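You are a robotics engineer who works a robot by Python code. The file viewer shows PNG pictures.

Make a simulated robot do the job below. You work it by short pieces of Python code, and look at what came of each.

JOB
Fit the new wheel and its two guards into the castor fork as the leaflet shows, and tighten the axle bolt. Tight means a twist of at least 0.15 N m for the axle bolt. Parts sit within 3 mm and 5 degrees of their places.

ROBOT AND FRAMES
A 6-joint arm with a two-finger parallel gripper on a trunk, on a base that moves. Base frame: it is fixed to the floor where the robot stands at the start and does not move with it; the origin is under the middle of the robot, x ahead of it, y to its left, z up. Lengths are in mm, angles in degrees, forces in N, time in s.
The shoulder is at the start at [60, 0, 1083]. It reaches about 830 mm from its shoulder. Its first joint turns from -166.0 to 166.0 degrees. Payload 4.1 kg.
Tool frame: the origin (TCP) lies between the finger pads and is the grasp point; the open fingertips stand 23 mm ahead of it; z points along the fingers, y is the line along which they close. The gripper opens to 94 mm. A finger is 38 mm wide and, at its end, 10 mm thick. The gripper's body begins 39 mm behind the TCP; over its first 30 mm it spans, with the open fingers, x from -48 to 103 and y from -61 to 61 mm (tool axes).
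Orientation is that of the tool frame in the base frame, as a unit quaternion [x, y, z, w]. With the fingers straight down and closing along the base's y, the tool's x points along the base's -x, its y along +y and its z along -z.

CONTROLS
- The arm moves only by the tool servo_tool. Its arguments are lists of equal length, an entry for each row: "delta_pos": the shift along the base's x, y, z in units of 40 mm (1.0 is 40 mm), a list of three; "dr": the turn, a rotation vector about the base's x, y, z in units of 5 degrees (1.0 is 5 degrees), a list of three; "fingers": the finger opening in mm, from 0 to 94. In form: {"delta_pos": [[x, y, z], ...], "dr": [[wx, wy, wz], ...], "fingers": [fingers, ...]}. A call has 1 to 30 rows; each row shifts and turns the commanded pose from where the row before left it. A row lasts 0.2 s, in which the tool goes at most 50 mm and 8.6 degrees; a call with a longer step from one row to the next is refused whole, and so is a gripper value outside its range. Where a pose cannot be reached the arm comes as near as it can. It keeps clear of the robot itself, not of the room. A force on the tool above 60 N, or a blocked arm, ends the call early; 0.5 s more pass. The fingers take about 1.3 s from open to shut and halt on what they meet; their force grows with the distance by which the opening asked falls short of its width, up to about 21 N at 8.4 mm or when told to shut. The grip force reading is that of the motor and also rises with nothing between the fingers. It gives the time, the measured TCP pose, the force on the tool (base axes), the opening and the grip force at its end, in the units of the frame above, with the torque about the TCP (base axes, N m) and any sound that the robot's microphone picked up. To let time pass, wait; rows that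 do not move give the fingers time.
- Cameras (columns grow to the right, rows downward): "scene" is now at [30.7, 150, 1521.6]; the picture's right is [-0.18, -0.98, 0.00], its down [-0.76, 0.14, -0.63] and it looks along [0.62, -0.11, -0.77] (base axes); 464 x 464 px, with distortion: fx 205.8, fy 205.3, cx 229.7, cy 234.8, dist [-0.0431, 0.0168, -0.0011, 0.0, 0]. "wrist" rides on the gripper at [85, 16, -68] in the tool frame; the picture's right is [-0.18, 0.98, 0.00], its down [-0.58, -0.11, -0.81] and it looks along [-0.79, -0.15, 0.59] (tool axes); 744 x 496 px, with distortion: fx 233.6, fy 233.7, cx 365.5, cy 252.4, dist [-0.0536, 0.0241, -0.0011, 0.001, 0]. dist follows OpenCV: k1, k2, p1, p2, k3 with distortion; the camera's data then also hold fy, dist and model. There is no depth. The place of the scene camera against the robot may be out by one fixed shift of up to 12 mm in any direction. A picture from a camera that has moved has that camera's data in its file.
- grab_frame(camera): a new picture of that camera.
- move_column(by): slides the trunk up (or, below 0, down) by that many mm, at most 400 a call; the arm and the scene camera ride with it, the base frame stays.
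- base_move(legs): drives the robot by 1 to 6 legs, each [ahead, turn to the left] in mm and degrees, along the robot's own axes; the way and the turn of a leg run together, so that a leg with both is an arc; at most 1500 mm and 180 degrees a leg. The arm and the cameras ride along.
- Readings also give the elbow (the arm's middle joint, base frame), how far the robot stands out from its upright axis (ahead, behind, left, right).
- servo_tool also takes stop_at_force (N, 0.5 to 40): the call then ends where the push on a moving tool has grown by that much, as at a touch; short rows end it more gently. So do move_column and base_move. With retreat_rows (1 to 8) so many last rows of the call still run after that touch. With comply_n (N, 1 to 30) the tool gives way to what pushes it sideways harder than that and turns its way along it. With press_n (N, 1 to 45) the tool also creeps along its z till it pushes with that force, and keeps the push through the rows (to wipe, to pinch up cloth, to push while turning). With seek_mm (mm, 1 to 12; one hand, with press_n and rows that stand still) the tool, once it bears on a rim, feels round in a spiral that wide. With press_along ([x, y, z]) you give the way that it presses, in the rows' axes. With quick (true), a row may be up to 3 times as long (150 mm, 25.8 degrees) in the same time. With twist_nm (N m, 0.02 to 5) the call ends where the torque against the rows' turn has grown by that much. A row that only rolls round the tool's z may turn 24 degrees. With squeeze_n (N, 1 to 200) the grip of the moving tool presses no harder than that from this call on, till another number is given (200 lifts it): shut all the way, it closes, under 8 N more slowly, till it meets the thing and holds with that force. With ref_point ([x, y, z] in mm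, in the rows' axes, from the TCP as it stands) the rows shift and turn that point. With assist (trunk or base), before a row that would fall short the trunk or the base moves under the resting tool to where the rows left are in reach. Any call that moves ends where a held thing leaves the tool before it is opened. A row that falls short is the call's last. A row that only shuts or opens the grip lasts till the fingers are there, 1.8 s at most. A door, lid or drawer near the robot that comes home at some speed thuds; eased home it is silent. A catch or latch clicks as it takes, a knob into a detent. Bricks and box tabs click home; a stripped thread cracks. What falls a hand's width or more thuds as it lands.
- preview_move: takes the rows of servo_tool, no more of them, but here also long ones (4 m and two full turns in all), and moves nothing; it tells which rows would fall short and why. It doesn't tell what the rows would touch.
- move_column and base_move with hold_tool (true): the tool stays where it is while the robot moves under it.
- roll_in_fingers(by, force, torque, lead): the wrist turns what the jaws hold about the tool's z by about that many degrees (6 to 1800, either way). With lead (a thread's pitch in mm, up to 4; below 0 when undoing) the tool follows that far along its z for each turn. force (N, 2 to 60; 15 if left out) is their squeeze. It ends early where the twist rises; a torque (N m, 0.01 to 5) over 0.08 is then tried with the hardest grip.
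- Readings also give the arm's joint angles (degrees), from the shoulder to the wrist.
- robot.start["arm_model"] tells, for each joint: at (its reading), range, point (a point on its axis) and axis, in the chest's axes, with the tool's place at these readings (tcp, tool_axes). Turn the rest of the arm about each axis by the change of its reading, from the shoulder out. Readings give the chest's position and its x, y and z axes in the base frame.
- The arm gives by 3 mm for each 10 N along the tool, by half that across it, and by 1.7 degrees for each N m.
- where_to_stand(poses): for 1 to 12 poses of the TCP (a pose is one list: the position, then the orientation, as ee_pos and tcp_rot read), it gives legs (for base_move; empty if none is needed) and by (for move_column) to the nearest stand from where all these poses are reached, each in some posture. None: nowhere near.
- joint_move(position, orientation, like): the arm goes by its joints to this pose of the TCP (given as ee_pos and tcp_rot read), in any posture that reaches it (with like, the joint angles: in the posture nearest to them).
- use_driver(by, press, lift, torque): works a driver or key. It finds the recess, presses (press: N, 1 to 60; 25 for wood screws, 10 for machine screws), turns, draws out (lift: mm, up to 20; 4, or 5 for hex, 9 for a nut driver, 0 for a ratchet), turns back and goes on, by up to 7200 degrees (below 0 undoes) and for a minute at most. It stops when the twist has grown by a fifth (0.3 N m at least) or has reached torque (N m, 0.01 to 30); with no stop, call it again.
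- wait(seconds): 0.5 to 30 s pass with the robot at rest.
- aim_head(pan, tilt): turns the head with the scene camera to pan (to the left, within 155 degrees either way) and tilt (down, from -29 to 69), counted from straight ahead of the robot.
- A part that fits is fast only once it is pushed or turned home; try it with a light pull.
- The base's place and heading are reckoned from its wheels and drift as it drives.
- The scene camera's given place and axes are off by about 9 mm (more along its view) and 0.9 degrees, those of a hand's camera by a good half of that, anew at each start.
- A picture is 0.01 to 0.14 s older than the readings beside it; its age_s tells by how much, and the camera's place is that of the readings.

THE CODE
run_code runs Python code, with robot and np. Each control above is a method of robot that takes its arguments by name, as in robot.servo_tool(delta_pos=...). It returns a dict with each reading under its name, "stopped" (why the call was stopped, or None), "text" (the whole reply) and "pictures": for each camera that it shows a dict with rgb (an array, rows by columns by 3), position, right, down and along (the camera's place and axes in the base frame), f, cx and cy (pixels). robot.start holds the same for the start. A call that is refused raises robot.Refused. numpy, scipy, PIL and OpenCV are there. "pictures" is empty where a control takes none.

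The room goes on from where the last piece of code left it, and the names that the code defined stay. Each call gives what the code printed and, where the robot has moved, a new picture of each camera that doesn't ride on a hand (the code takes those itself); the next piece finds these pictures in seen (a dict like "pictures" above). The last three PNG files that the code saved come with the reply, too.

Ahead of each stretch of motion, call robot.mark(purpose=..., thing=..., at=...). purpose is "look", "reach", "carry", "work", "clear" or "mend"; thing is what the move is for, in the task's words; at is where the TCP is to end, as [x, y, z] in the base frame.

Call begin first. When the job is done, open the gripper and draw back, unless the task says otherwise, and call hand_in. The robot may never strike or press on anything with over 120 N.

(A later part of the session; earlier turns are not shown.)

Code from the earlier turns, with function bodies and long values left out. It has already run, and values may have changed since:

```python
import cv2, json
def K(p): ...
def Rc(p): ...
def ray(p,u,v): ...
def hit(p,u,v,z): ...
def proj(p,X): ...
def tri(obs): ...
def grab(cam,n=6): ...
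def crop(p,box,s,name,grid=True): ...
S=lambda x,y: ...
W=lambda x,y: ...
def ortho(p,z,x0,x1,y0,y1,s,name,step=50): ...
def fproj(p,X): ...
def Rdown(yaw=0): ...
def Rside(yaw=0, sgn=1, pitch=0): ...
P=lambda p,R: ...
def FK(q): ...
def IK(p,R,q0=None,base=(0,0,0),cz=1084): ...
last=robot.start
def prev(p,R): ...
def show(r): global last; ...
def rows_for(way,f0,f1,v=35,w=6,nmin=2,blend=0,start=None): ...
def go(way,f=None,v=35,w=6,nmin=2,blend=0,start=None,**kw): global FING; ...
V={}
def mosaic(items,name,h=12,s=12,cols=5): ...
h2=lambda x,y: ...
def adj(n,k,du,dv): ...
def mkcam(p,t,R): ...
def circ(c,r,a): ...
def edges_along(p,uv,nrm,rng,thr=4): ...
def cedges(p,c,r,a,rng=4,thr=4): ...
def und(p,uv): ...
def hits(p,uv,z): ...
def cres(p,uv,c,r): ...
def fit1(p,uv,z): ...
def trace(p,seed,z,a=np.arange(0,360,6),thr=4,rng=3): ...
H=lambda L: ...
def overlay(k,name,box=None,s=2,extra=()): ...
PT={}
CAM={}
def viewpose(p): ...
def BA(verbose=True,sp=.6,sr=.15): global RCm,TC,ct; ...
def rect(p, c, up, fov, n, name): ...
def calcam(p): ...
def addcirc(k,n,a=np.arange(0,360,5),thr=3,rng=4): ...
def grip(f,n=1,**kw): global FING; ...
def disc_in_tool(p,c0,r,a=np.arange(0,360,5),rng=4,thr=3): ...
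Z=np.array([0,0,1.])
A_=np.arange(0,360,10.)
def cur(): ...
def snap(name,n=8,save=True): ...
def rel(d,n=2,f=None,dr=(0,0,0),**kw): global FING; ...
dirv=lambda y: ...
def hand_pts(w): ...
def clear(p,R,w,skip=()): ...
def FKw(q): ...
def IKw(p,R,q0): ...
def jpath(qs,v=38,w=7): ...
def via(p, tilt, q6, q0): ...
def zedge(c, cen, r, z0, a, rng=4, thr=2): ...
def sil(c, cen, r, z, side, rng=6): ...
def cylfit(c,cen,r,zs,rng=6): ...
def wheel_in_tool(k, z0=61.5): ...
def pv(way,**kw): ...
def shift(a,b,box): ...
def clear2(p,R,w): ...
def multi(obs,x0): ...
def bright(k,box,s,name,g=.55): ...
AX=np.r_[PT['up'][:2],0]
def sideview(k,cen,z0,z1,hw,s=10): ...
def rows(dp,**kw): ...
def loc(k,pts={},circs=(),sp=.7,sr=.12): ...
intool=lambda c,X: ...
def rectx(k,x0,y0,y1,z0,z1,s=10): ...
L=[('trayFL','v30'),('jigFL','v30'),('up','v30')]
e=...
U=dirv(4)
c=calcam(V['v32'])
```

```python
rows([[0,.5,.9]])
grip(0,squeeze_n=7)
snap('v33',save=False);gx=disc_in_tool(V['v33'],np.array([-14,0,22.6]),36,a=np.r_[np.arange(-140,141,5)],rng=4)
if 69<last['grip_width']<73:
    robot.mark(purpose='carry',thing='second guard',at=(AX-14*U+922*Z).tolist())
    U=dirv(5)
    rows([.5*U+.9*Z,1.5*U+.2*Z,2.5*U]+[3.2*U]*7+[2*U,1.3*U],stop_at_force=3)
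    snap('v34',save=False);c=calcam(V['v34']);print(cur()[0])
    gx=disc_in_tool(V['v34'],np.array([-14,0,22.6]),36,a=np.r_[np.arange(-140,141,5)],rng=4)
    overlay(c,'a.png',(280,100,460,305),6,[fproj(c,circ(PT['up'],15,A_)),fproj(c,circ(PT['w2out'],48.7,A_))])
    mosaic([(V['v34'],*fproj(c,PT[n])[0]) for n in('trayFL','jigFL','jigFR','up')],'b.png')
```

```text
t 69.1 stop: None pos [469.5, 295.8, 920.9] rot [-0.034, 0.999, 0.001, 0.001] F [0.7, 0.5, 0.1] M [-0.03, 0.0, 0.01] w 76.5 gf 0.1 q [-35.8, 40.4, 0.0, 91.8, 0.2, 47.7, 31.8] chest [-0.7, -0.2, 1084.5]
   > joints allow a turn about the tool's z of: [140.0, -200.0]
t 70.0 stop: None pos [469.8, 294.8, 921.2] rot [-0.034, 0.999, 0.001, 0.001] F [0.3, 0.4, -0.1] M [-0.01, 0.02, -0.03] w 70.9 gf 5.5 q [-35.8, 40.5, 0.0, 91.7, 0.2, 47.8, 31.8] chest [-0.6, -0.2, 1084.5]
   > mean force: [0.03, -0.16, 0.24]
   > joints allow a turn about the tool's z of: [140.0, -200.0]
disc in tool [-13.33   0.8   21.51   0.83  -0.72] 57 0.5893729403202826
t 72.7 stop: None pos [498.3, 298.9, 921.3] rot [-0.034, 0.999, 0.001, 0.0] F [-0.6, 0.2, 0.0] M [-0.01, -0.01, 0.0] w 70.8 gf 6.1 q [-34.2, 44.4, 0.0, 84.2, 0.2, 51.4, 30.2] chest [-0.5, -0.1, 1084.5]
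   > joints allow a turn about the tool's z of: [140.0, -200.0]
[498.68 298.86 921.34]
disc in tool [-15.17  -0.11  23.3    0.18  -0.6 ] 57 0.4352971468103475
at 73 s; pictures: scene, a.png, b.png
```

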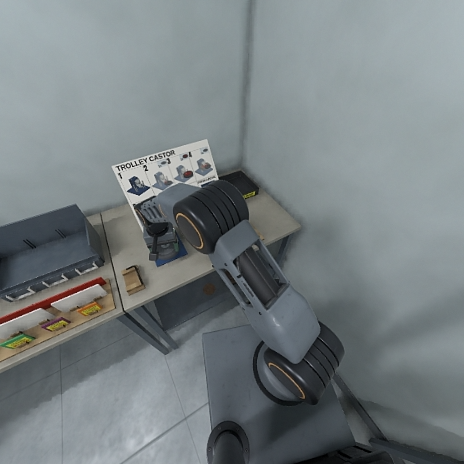

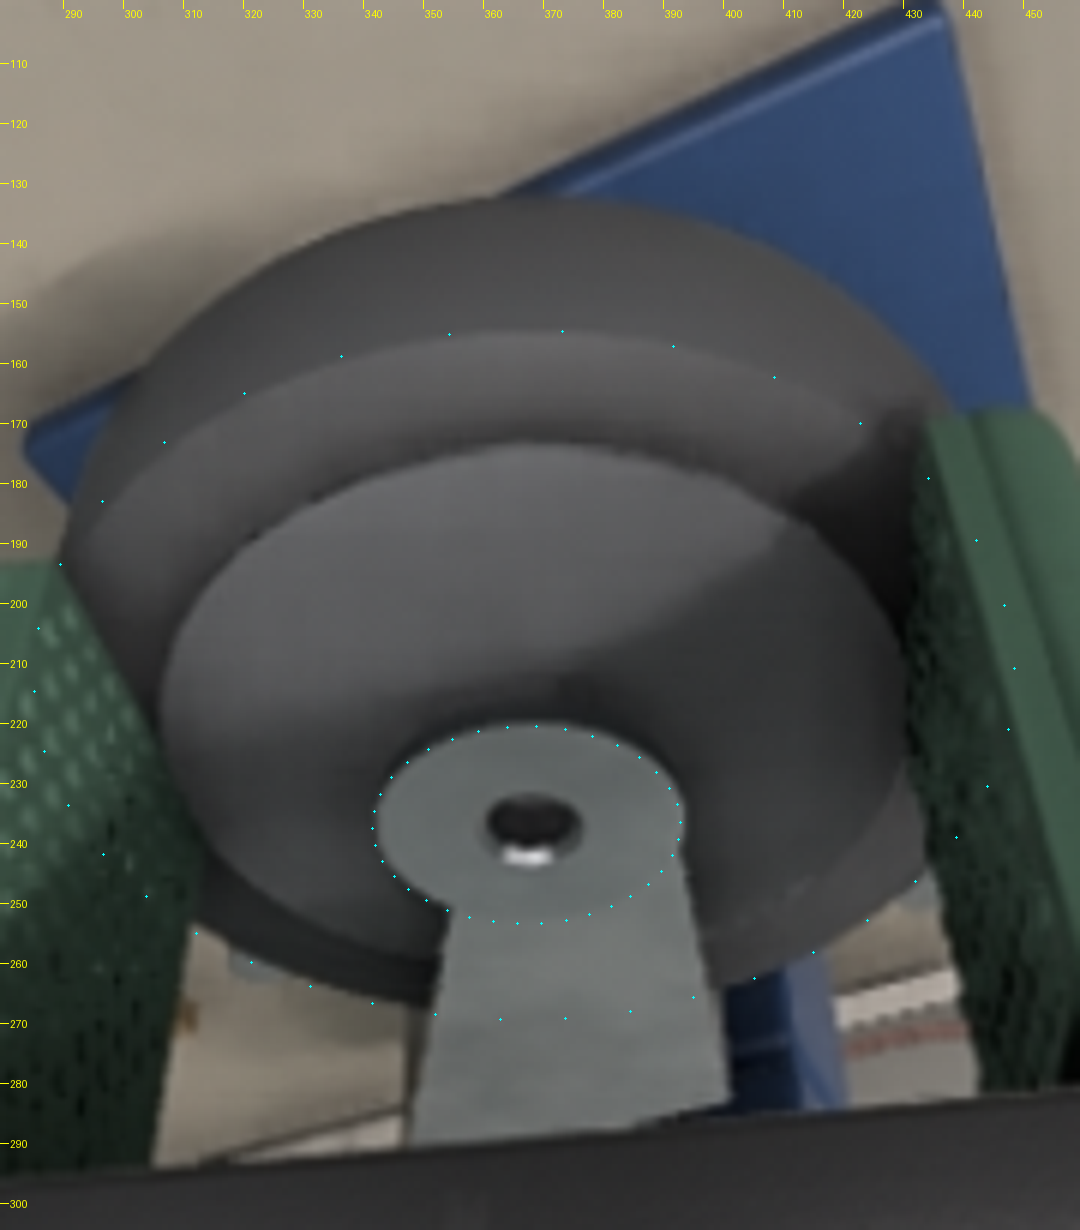

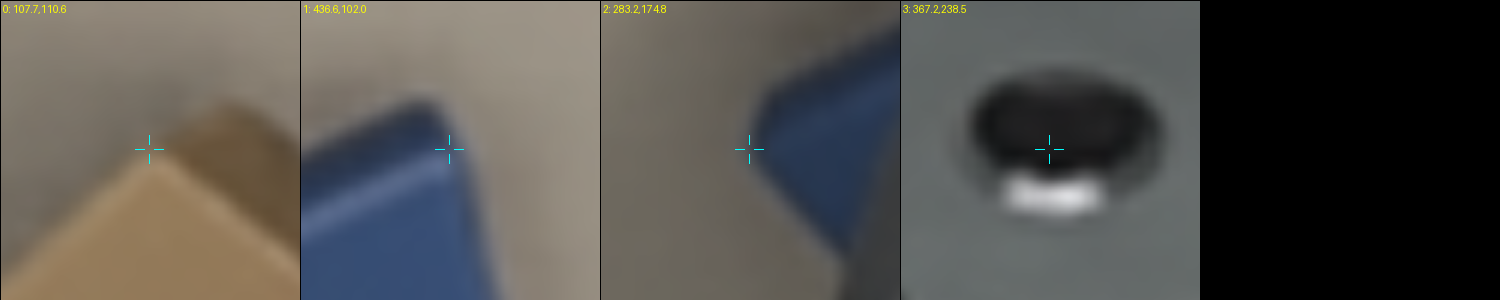

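```python
c=loc('v34',dict(trayFL=(108.2,110.5),jigFL=(437.3,102.3),jigFR=(283.7,174.7),up=(367.9,238.0)))
print('up',intool(c,PT['up']),PT['up'])
trace(c,fproj(c,circ(PT['w2out'],48.7,A_)),894.16,a=np.r_[np.arange(25,50,3),np.arange(150,232,3),np.arange(305,335,3)],thr=1.,rng=2)
trace(c,fproj(c,circ(PT['up'],15,A_)),903.79,a=np.arange(70,300,6),thr=1.,rng=2)
for z in(898.2,898.8,899.4): e=trace(c,fproj(c,circ(AX+[-4,1,898.8],36,A_)),z,a=np.r_[np.arange(110,325,4)],thr=1.,rng=3)
print(c['tt']+c['Rt'].apply([-14.5,-.1,22.7]))
overlay(c,'a.png',(280,150,460,280),7,[e])
```

```text
loc v34 [498.78 298.37 921.55] +- [0.26 0.19 0.26] cost 0.9
up [-18.76  -1.22  17.7 ] [517.52 298.47 903.79]
  circle [518.46 298.48 894.16] 48.42 45 0.15
  circle [517.18 298.55 903.79] 15.01 39 0.1
  circle [513.8  299.34 898.2 ] 36.06 49 0.24
  circle [513.14 299.41 898.8 ] 35.83 49 0.24
  circle [512.48 299.47 899.4 ] 35.6 49 0.24
[513.18 299.3  898.8 ]
at 73 s; pictures: a.png
```

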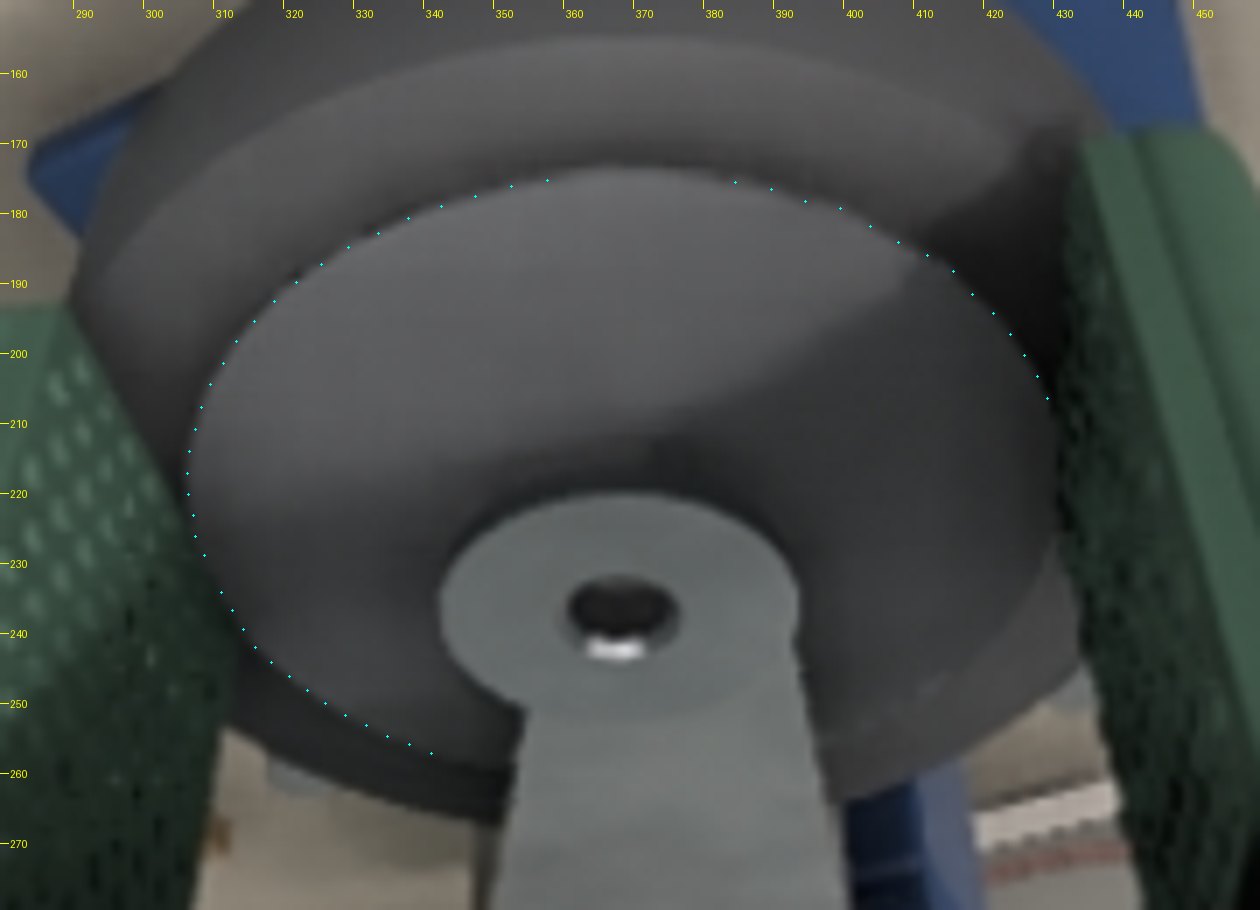

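```python
rel([4.4,-1.3,0],n=3,stop_at_force=3)
snap('v35',save=False)
def track(a,b,pts,h=9):
    out={};ca=CAM[a];cb=calcam(V[b])
    for n,uv in pts.items():
        A=cv2.cvtColor(V[a]['rgb'],cv2.COLOR_RGB2GRAY).astype(np.float32);B=cv2.cvtColor(V[b]['rgb'],cv2.COLOR_RGB2GRAY).astype(np.float32)
        T_=cv2.getRectSubPix(A,(2*h+1,2*h+1),tuple(map(float,uv)));g=fproj(cb,PT[n])[0];M=np.array([[1,0,g[0]-h],[0,1,g[1]-h]],np.float32)
        try: cc,M=cv2.findTransformECC(T_,B,M,cv2.MOTION_TRANSLATION,(3,100,1e-6),None,1)
        except cv2.error: continue
        if cc>.9: out[n]=M[:,2]+h
    print(out);return out
P34=dict(trayFL=(108.2,110.5),jigFL=(437.3,102.3),jigFR=(283.7,174.7),up=(367.9,238.0))
def stack(k):
    c=loc(k,track('v34',k,P34))
    trace(c,fproj(c,circ(PT['w2out'],48.7,A_)),894.16,a=np.r_[np.arange(25,50,3),np.arange(150,232,3),np.arange(305,335,3)],thr=1.,rng=2)
    trace(c,fproj(c,circ(PT['up'],15,A_)),903.79,a=np.arange(70,300,6),thr=1.,rng=2)
    for z in(898.2,898.8): e=trace(c,fproj(c,circ(AX+898.8*Z,36,A_)),z,a=np.r_[np.arange(110,325,4)],thr=1.,rng=3)
    overlay(c,'a.png',(280,140,460,280),7,[e]);return c
c=stack('v35')
```

```text
t 73.8 stop: None pos [504.1, 297.6, 921.7] rot [-0.034, 0.999, 0.001, 0.001] F [-0.9, 0.2, 0.4] M [0.0, -0.01, -0.03] w 70.8 gf 5.7 q [-33.7, 44.9, 0.0, 83.1, 0.2, 51.9, 29.7] chest [-0.6, -0.2, 1084.5]
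   > joints allow a turn about the tool's z of: [140.0, -200.0]
{'trayFL': array([101.11, 100.51], dtype=float32), 'jigFL': array([440.87,  92.47], dtype=float32), 'jigFR': array([282.85, 168.82], dtype=float32), 'up': array([369.68, 231.56], dtype=float32)}
loc v35 [503.88 296.67 921.96] +- [0.25 0.19 0.26] cost 0.9
  circle [518.45 298.5  894.16] 48.59 47 0.12
  circle [517.15 298.52 903.79] 15.06 38 0.09
  circle [519.16 297.72 898.2 ] 36.26 49 0.32
  circle [518.5  297.78 898.8 ] 36.02 49 0.32
at 74 s; pictures: scene, a.png
```

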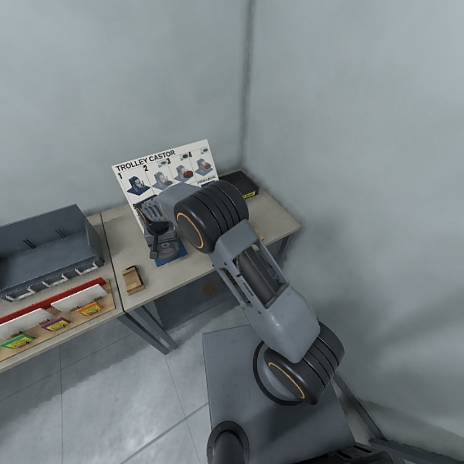

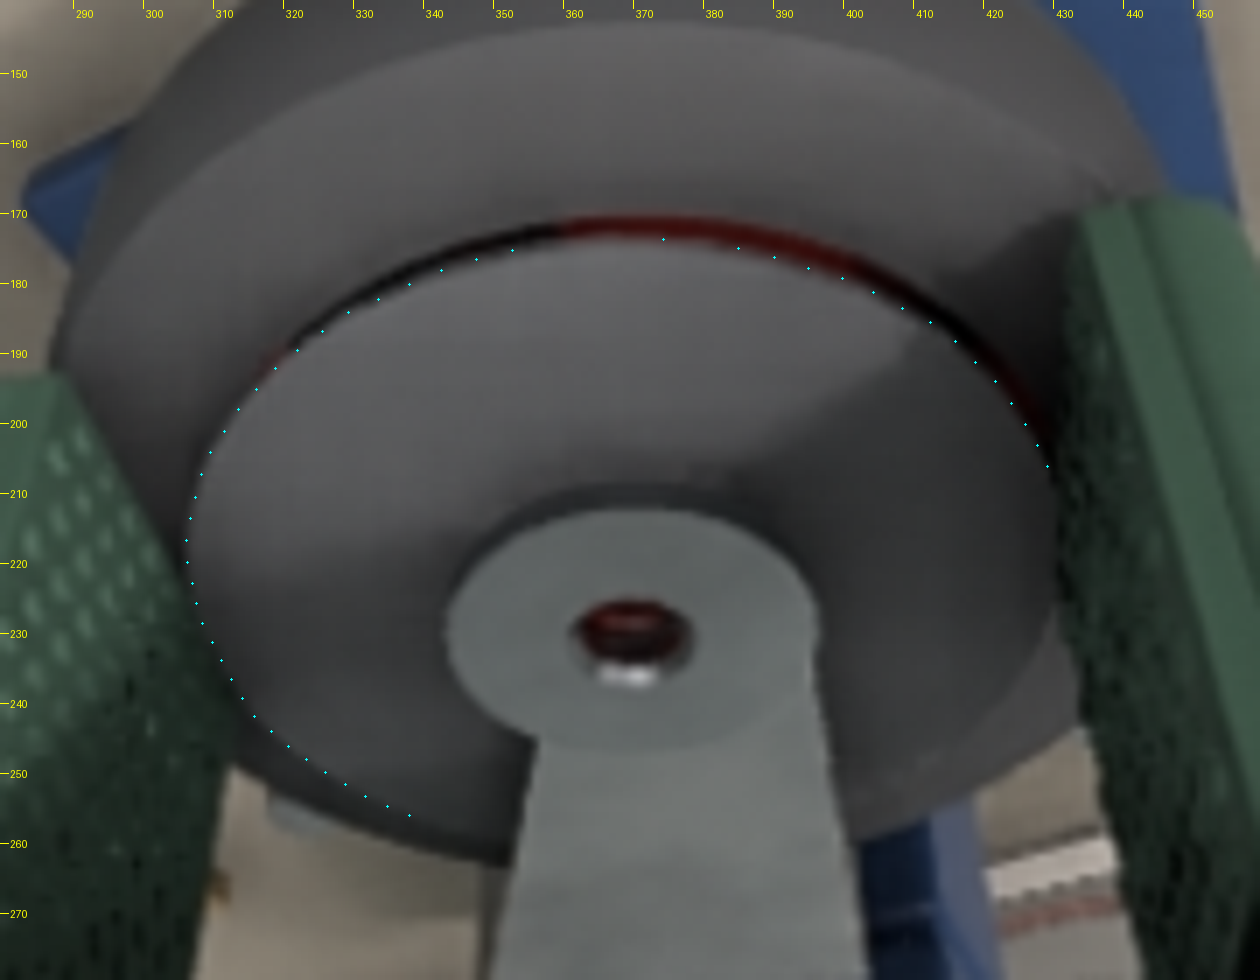

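```python
rel([-.8,.7,-.2],n=2)
snap('v36',save=False);c=stack('v36')
```

```text
t 74.3 stop: None pos [503.3, 296.7, 921.8] rot [-0.034, 0.999, 0.001, 0.001] F [0.6, 0.7, 0.8] M [0.03, 0.04, 0.01] w 70.8 gf 5.6 q [-33.8, 44.9, 0.0, 83.3, 0.2, 51.8, 29.8] chest [-0.6, -0.2, 1084.5]
   > joints allow a turn about the tool's z of: [140.0, -200.0]
{'trayFL': array([102.48, 102.51], dtype=float32), 'jigFL': array([440.3 ,  94.53], dtype=float32), 'jigFR': array([283.11, 170.05], dtype=float32), 'up': array([369.59, 233.29], dtype=float32)}
loc v36 [502.84 296.94 921.64] +- [0.25 0.19 0.26] cost 1.1
  circle [518.43 298.59 894.16] 48.61 47 0.16
  circle [517.08 298.56 903.79] 15.02 38 0.13
  circle [518.05 297.95 898.2 ] 36.16 51 0.26
  circle [517.39 298.01 898.8 ] 35.93 51 0.26
at 74 s; pictures: scene, a.png
```

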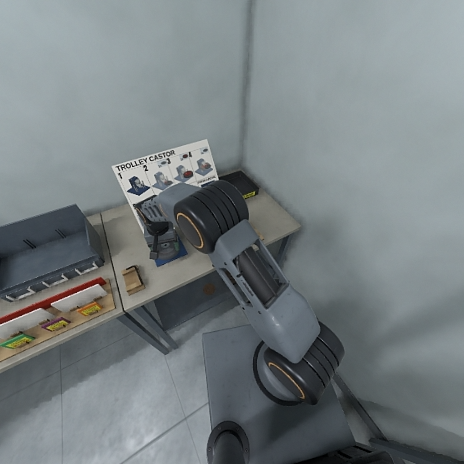

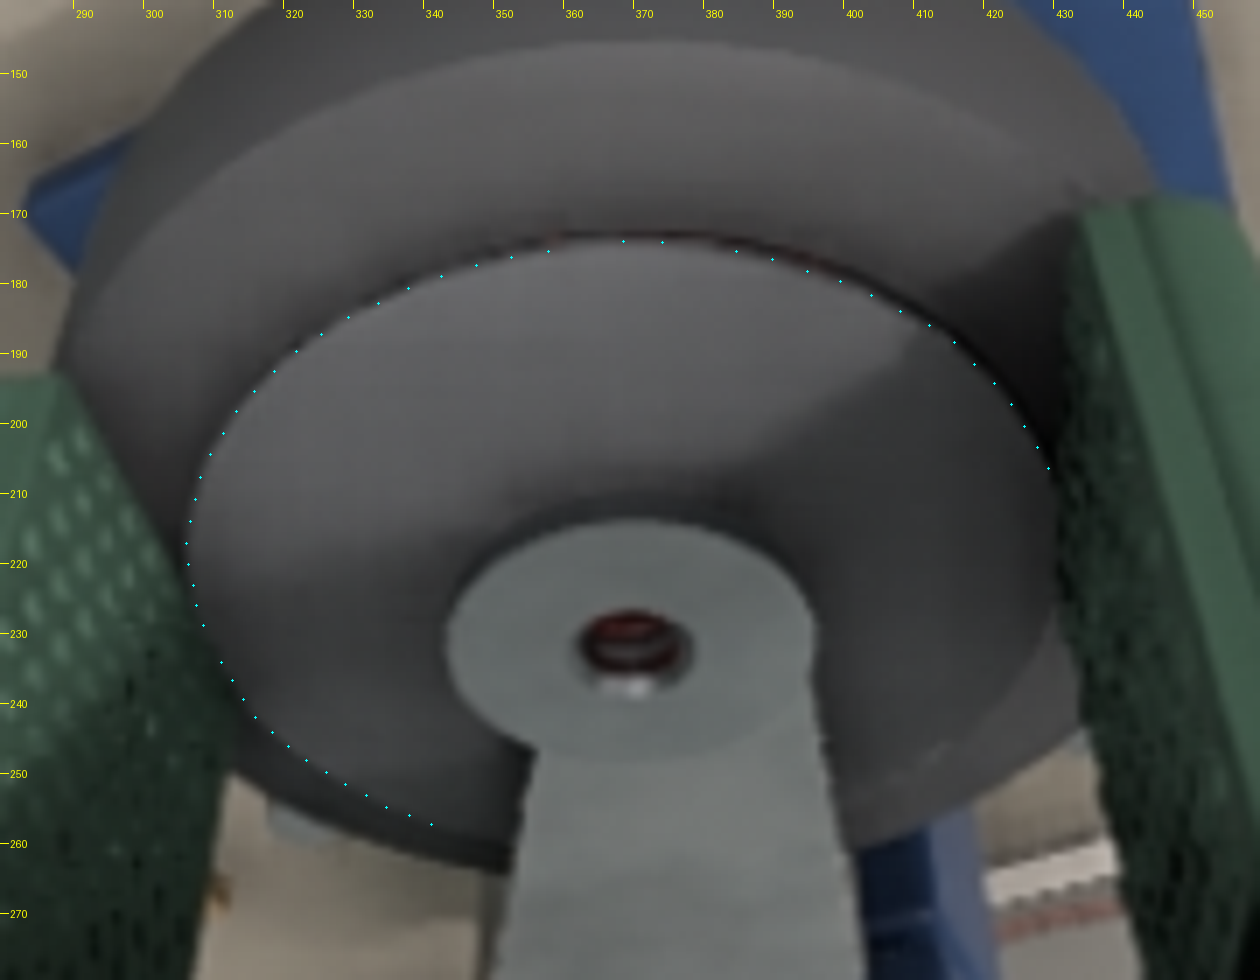

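```python
robot.mark(purpose='clear',thing='second guard',at=[503,297,960])
grip(80);snap('v37',save=False);c=stack('v37')
crop(V['v22'],(490,105,555,150),18,'b.png')
mosaic([(V['v0'],540,187),(V['v2'],516,206),(V['v4'],517,271),(V['v6'],222,267),(V['v14'],410,58),(V['v11'],391,51)],'c.png',h=20,s=11,cols=3)
```

```text
t 75.1 stop: None pos [503.3, 296.9, 921.7] rot [-0.034, 0.999, 0.001, 0.001] F [1.0, -0.4, 0.1] M [-0.01, 0.03, -0.02] w 80.1 gf 0.1 q [-33.8, 44.9, 0.0, 83.3, 0.1, 51.8, 29.8] chest [-0.6, -0.2, 1084.5]
   > mean force: [-0.18, 0.02, -0.03]
   > joints allow a turn about the tool's z of: [140.0, -200.0]
{'trayFL': array([101.93, 102.56], dtype=float32), 'jigFL': array([439.98,  94.6 ], dtype=float32), 'jigFR': array([282.8 , 170.14], dtype=float32)}
loc v37 [502.84 297.16 921.42] +- [0.25 0.28 0.32] cost 1.0
  circle [518.28 298.61 894.16] 48.52 47 0.13
  circle [516.99 298.59 903.79] 15.04 39 0.13
  circle [517.85 298.04 898.2 ] 36.13 53 0.18
  circle [517.19 298.11 898.8 ] 35.9 53 0.18
at 75 s; pictures: scene, a.png, b.png, c.png
```

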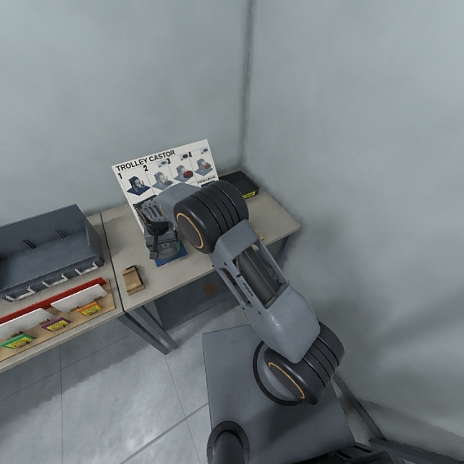

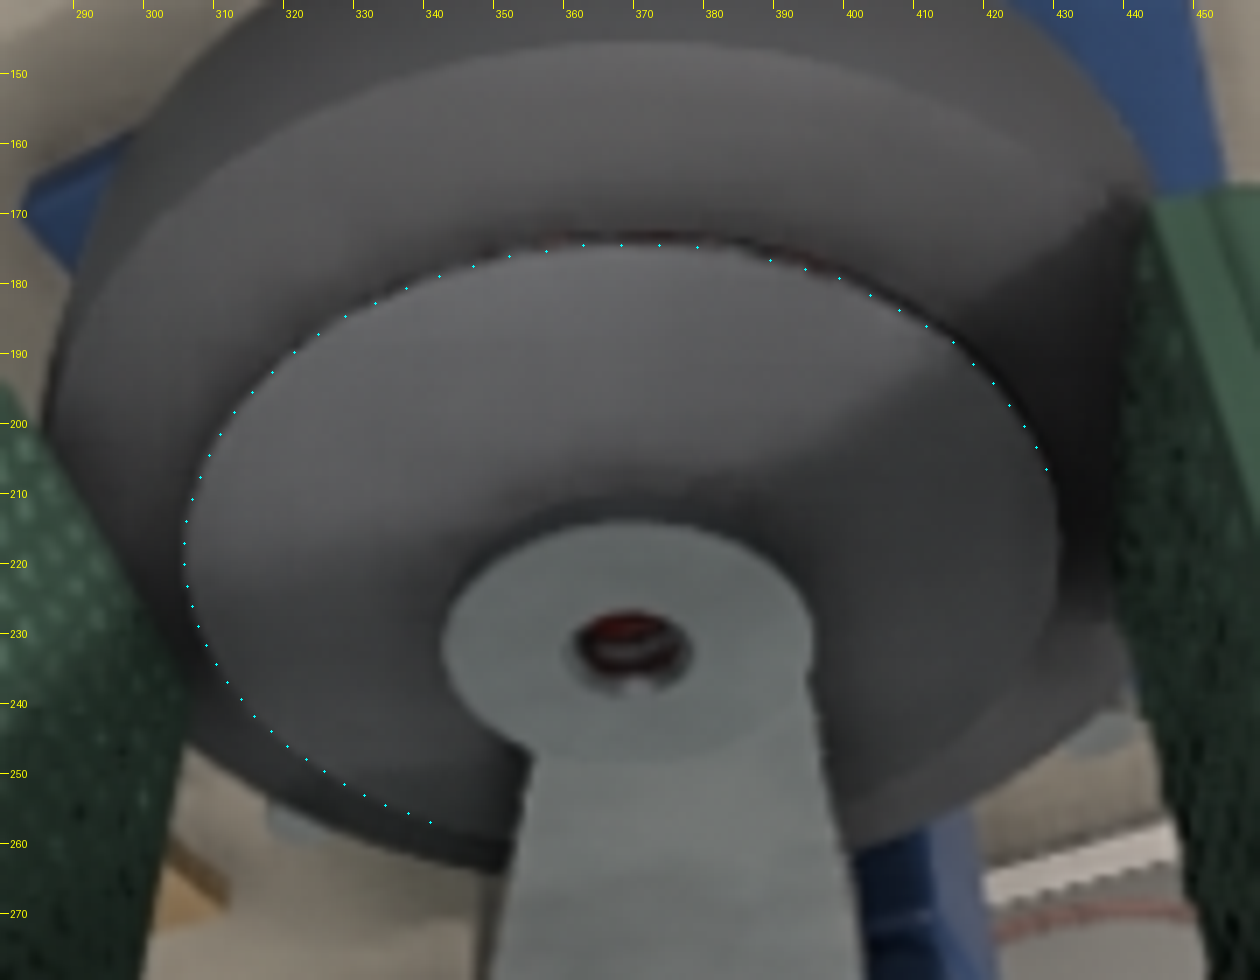

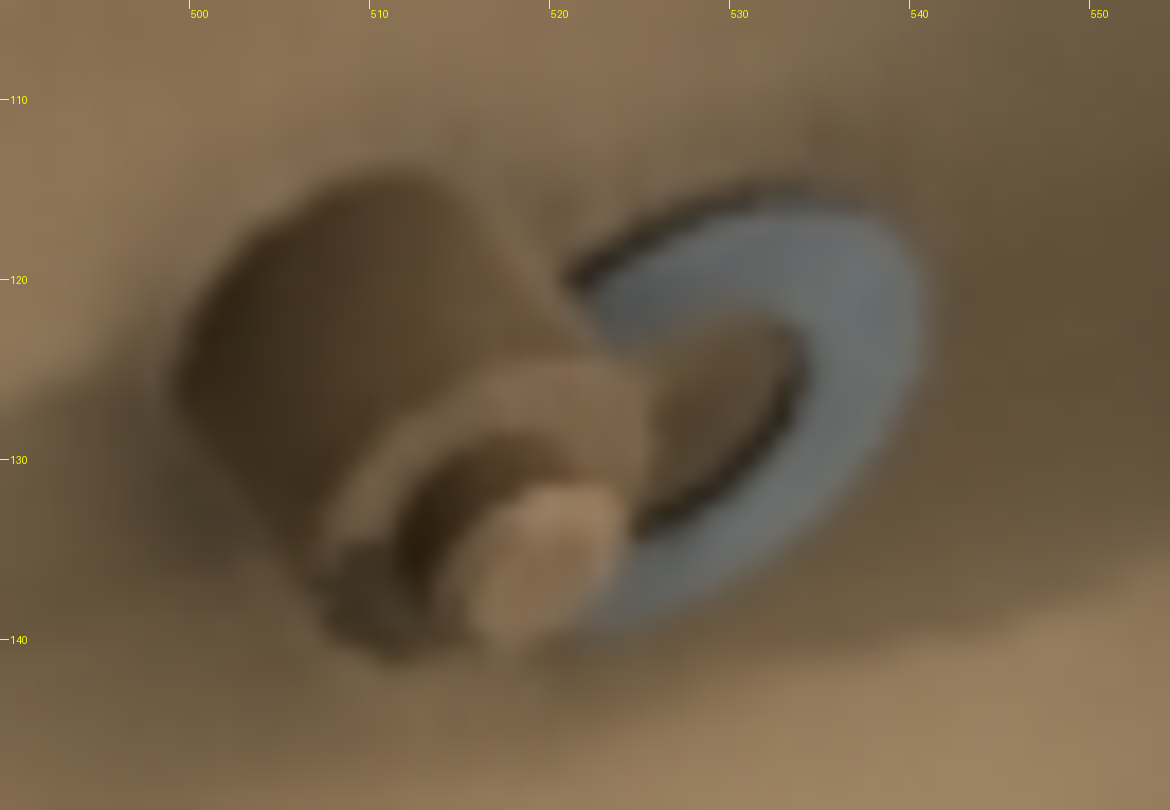

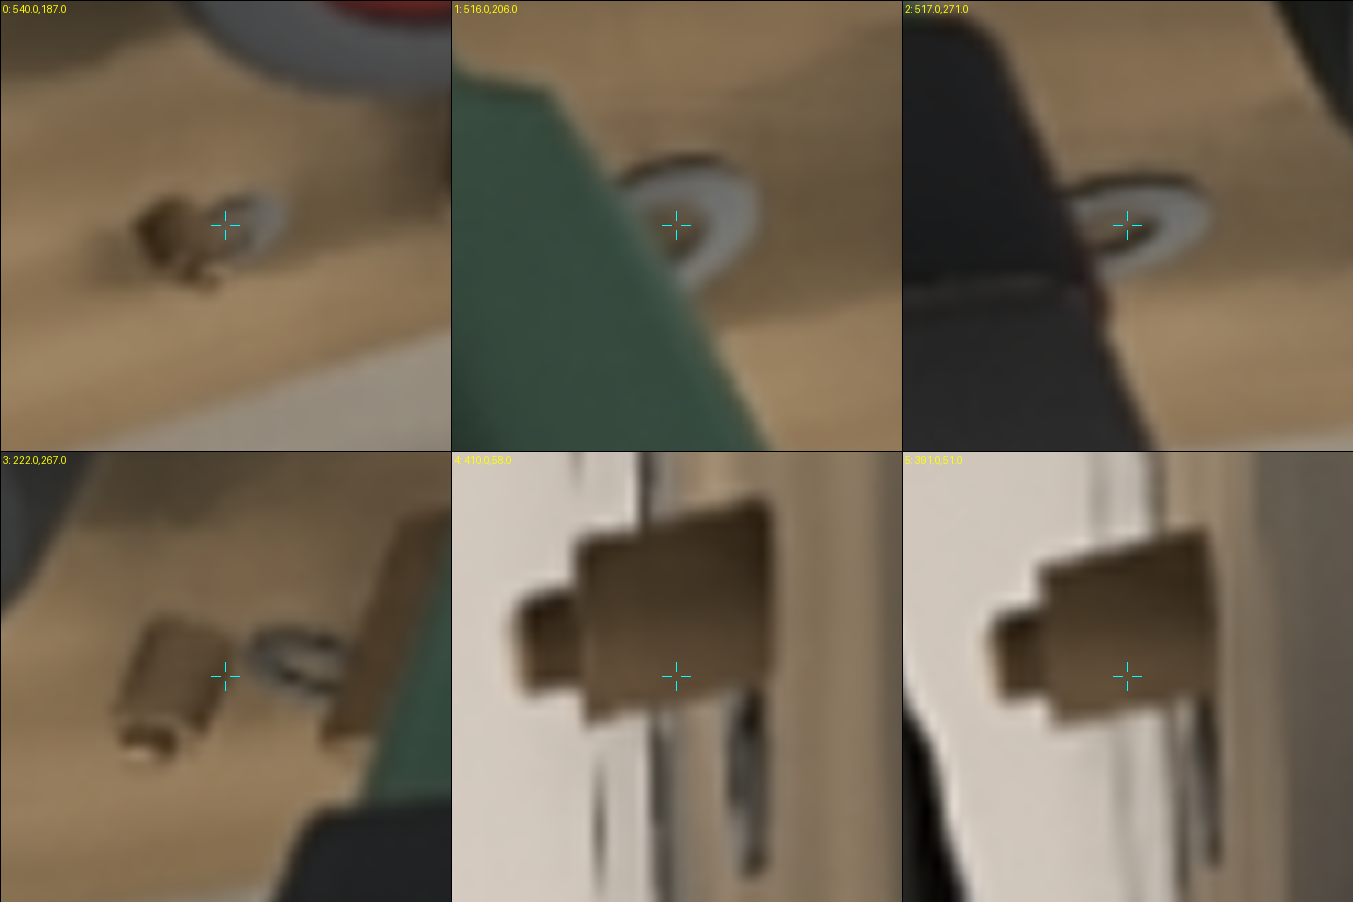

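```python
c=CAM['v22'];ZT=824.3
wc,wr,_=fit1(c,[(522,121),(533,116),(541.3,122),(537,132.5),(524,139.8)],ZT+1.6);print('washer',wc,wr)
print(fit1(c,[(525,124.5),(531.5,121.5),(534.6,125),(532,131),(525,135)],ZT+1.6)[:2])
pc,pr,_=fit1(c,[(499,126),(503,118.5),(511,113.8),(515,115.5)],ZT);print('peg',pc,pr)
print('pegtop',tri([(c,519.5,135.8),(CAM['v6'],214.5,274.2)]))
print('wash v2,v6',hit(CAM['v2'],514.6,206.5,ZT+1.6),hit(CAM['v6'],229.3,266,ZT+1.6))
zb=PT['blk1'][2]
B=[PT['blk1'],PT['blk2'],hit(c,*h2(1238,272),zb),hit(c,*h2(1207,118),ZT),hit(c,*h2(1176,230),ZT),hit(c,*h2(1400,24),ZT)];print(np.array(B))
WA=np.r_[wc[:2],0]
for y in(75,90,100,108,115):
    R=Rdown(y);print(y,'peg',R.inv().apply(pc-WA)[:2],'blk',R.inv().apply(np.array(B)[[0,2,3,4]]-WA)[:,:2].ravel(),'bolt',R.inv().apply(PT['bolt']-WA)[:2])
```

```text
washer [655.58 110.04 825.9 ] 8.14410140451214
(array([655.58, 109.94, 825.9 ]), np.float64(4.393471790862139))
peg [650.69  95.76 824.3 ] 5.2835541285623835
pegtop (array([649.67,  95.62, 843.09]), [array([-0.2, -0.5]), array([0.1, 0.2])])
wash v2,v6 [654.28 110.06 825.9 ] [654.49 108.09 825.9 ]
[[621.33 133.58 857.07]
 [611.11 160.13 857.81]
 [648.62 142.76 857.07]
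 [622.31 134.92 824.3 ]
 [651.87 146.53 824.3 ]
 [612.69 164.34 824.3 ]]
75 peg [15.06  1.03] blk [-13.87  39.17 -29.8   15.18 -15.42  38.57 -34.28  13.02] bolt [-34.04  35.62]
90 peg [14.28  4.89] blk [-23.54  34.25 -32.71   6.95 -24.88  33.27 -36.49   3.7 ] bolt [-42.1   25.59]
100 peg [13.21  7.3 ] blk [-29.13  29.64 -33.43   1.17 -30.28  28.44 -36.57  -2.69] bolt [-45.9   17.89]
108 peg [12.07  9.07] blk [-32.97  25.3  -33.26  -3.5  -33.94  23.95 -35.84  -7.75] bolt [-47.95  11.33]
115 peg [10.87 10.47] blk [-35.81  21.09 -32.59  -7.52 -36.61  19.63 -34.63 -12.06] bolt [-48.97   5.4 ]
at 75 s; pictures: none, as the robot has not moved
```

```python
WA=np.array([655.1,109.9,0]);YW=71;UW=dirv(YW)
robot.mark(purpose='reach',thing='washer',at=(WA-4*UW+850*Z).tolist())
way=[(np.array([504,295,955]),Rdown(4)),(np.array([620,135,945]),Rdown(60)),(WA-4*UW+920*Z,Rdown(YW)),(WA-4*UW+885*Z,None)]
rw=rows_for(way,0,22,v=28,w=7,blend=1);rw['fingers'][:2]=[80,80];FING=22
print(robot.preview_move(**rw)['text'])
show(robot.servo_tool(**rw));snap('v38');c=calcam(V['v38']);print(cur()[0],(cur()[1]*Rdown(YW).inv()).as_rotvec(degrees=True))
overlay(c,'a.png',(310,110,410,210),10,[fproj(c,circ(WA+825.9*Z,8,A_))])
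```

```text
every row is in reach
t 78.6 stop: None pos [652.5, 107.6, 884.7] rot [-0.582, 0.813, 0.001, -0.004] F [-0.5, -0.1, -0.1] M [-0.03, 0.04, 0.02] w 37.9 gf 0.0 q [-10.2, 62.3, 0.0, 57.1, 0.1, 61.0, -60.9] chest [-0.5, -0.2, 1084.5]
   > joints allow a turn about the tool's z of: [230.0, -110.0]
[653.86 107.   884.72] [-0.11  0.48  0.09]
at 79 s; pictures: scene, v38.png, a.png
```

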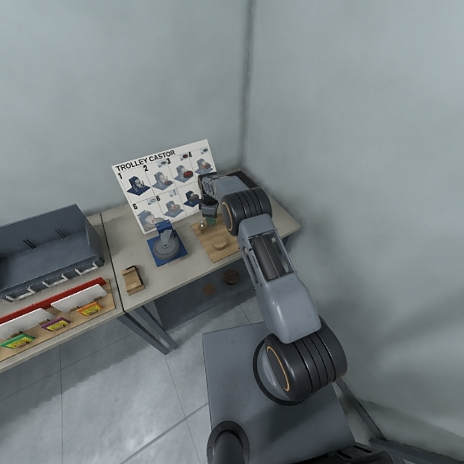

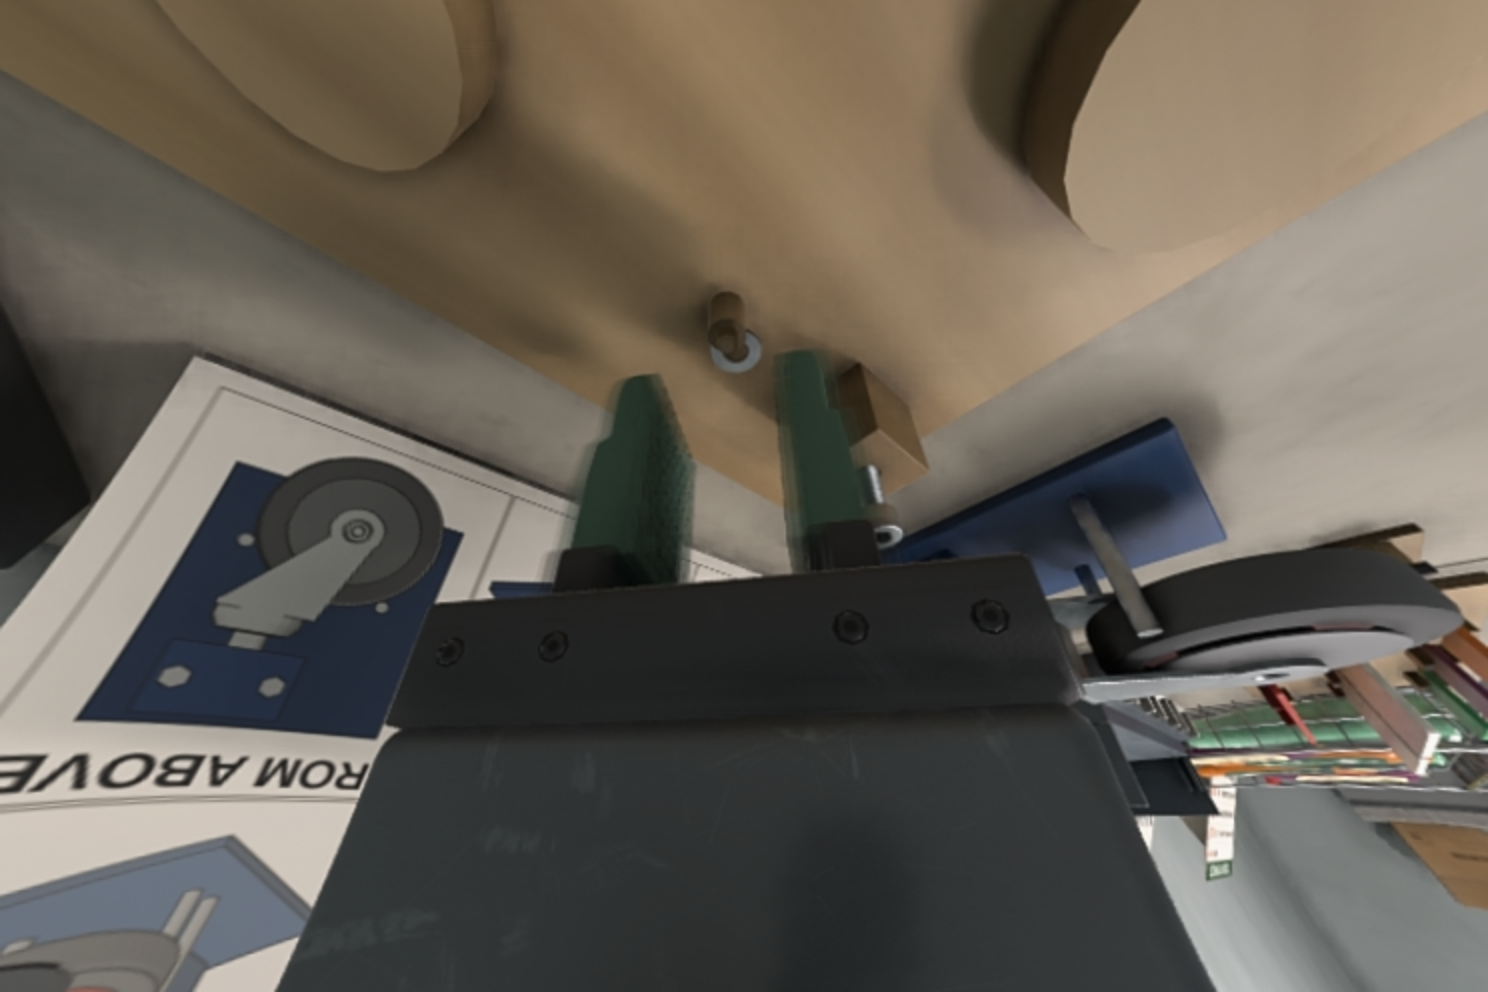

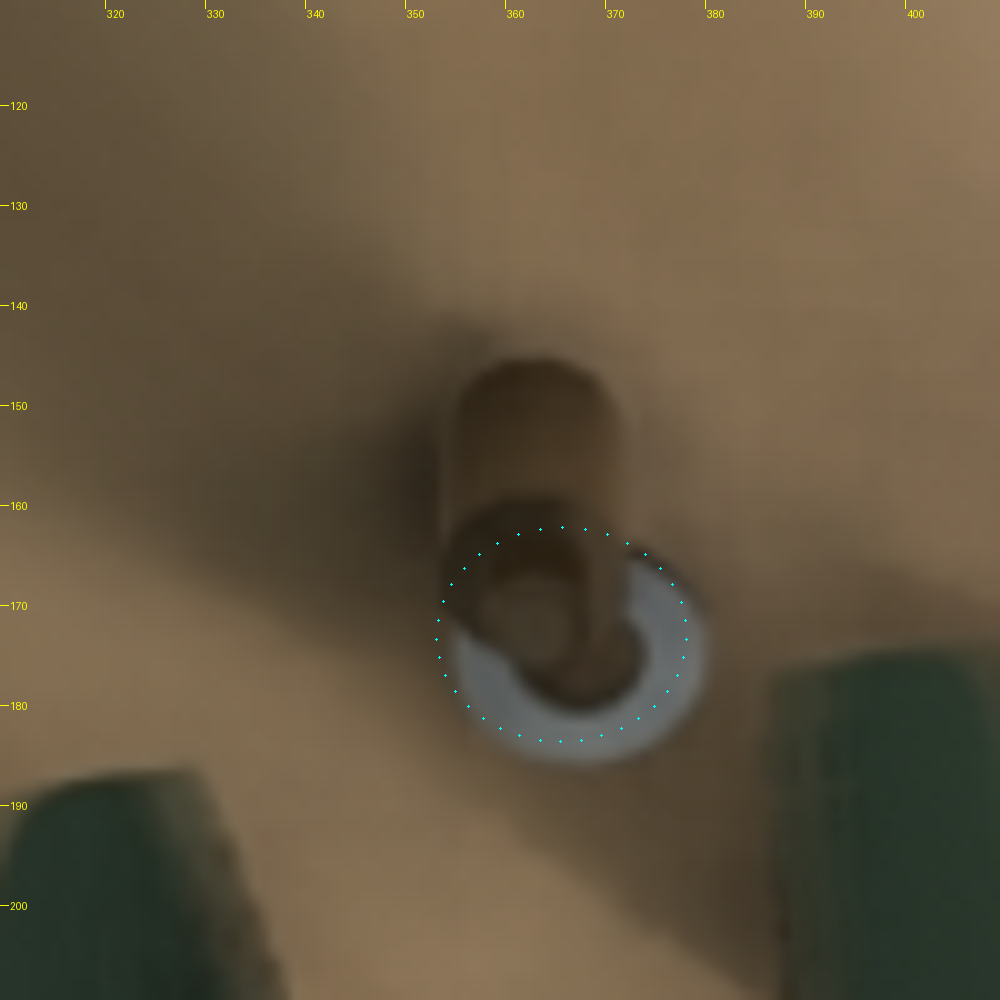

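```python
e=trace(c,[(354.8,176),(367,186),(380,174),(376,166.7)],825.9,a=np.arange(-30,200,8),thr=2,rng=2);w3,r3,_=fit1(c,e,825.9);print(intool(c,w3))
pg=fit1(c,[(354.8,152),(363,145.2),(371.3,151.5)],ZT);print(intool(c,pg[0]),pg[1])
tgt=np.r_[w3[:2],853.5]-4.5*UW
go([(tgt+14*Z,Rdown(YW)),(tgt,None)],f=22,v=10,start=(c['tt'],cur()[1]),stop_at_force=3,squeeze_n=200)
snap('v39',save=False);c=calcam(V['v39']);print(cur()[0],(cur()[1]*Rdown(YW).inv()).as_rotvec(degrees=True))
overlay(c,'a.png',(300,165,430,265),10,[fproj(c,circ(w3,8,A_))])
```

```text
circle [654.87 111.94 825.9 ] 8.01 29 0.06
[-5.32  1.17 58.83]
[ 9.73  1.16 60.49] 5.014736992974036
t 81.0 stop: None pos [652.5, 109.0, 854.0] rot [-0.582, 0.813, 0.0, -0.001] F [-0.1, -0.5, 0.2] M [-0.01, 0.03, 0.03] w 21.8 gf 0.1 q [-10.4, 65.2, 0.0, 57.2, -0.2, 57.6, -60.6] chest [-0.5, -0.2, 1084.5]
   > joints allow a turn about the tool's z of: [230.0, -110.0]
[653.26 107.87 853.38] [-0.12  0.06  0.12]
at 81 s; pictures: scene, a.png
```

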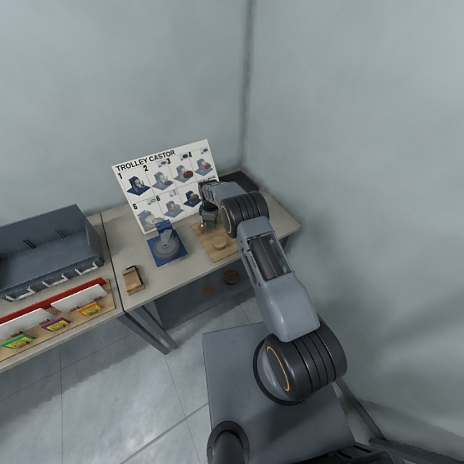

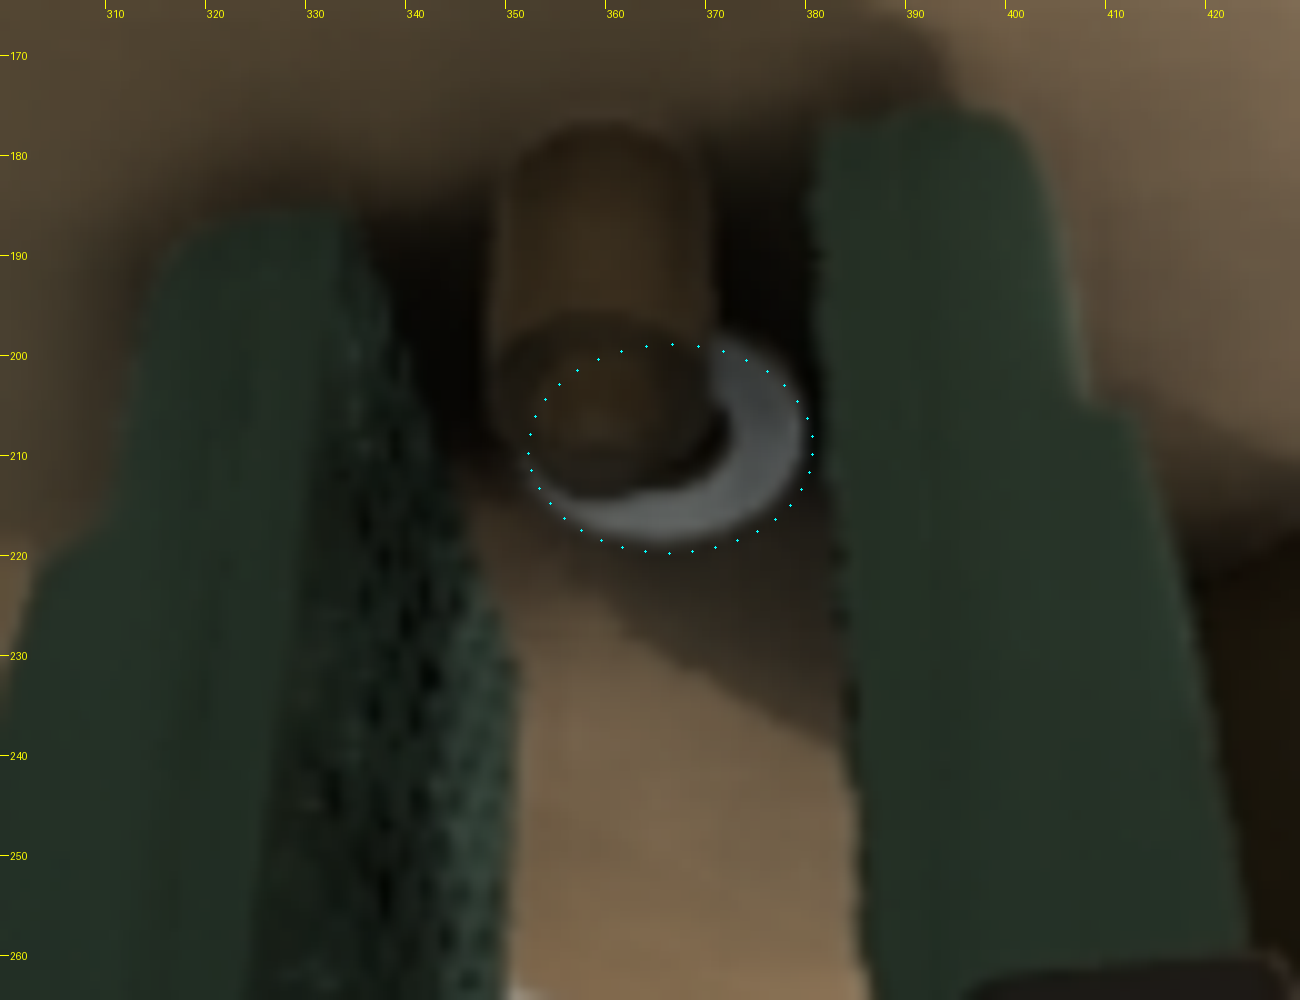

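```python
rel(np.array([0,0,-6.5])+.5*dirv(YW+90),n=9,stop_at_force=3);print(cur()[0])
if last['stopped']:
    rel([0,0,-.4],n=1)
    grip(0,squeeze_n=10);print(cur()[0])
    snap('v40',save=False);bright('v40',(300,165,430,265),10,'a.png',.7)
```

```text
t 83.0 stop: stopped in row 8: the force on the tool changed by as much as was asked; the commanded pose now lies on the row's line, as far along as the tool got pos [652.2, 108.3, 850.6] rot [-0.582, 0.813, 0.0, -0.001] F [0.5, -0.2, 0.2] M [0.01, -0.01, 0.01] w 21.8 gf 0.1 q [-10.4, 65.5, 0.0, 57.2, -0.1, 57.3, -60.6] chest [-0.6, -0.3, 1084.5]
   > joints allow a turn about the tool's z of: [230.0, -110.0]
   > stopped in row 8: the force on the tool changed by as much as was asked; the commanded pose now lies on the row's line, as far along as the tool got
[652.68 107.88 851.5 ]
t 83.3 stop: None pos [652.2, 108.4, 850.6] rot [-0.582, 0.813, 0.0, -0.001] F [0.3, 0.2, -0.1] M [-0.01, 0.02, 0.0] w 21.8 gf 0.1 q [-10.4, 65.5, 0.0, 57.2, -0.1, 57.3, -60.6] chest [-0.6, -0.2, 1084.5]
   > joints allow a turn about the tool's z of: [230.0, -110.0]
t 84.5 stop: None pos [652.2, 108.5, 850.6] rot [-0.582, 0.813, 0.0, -0.001] F [0.1, -0.8, -0.3] M [0.03, -0.02, 0.0] w 14.4 gf 9.8 q [-10.4, 65.5, 0.0, 57.2, -0.1, 57.3, -60.6] chest [-0.6, -0.2, 1084.5]
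   > mean force: [0.15, -0.31, 0.27]
   > joints allow a turn about the tool's z of: [230.0, -110.0]
[652.65 108.08 851.48]
at 85 s; pictures: scene, a.png
```

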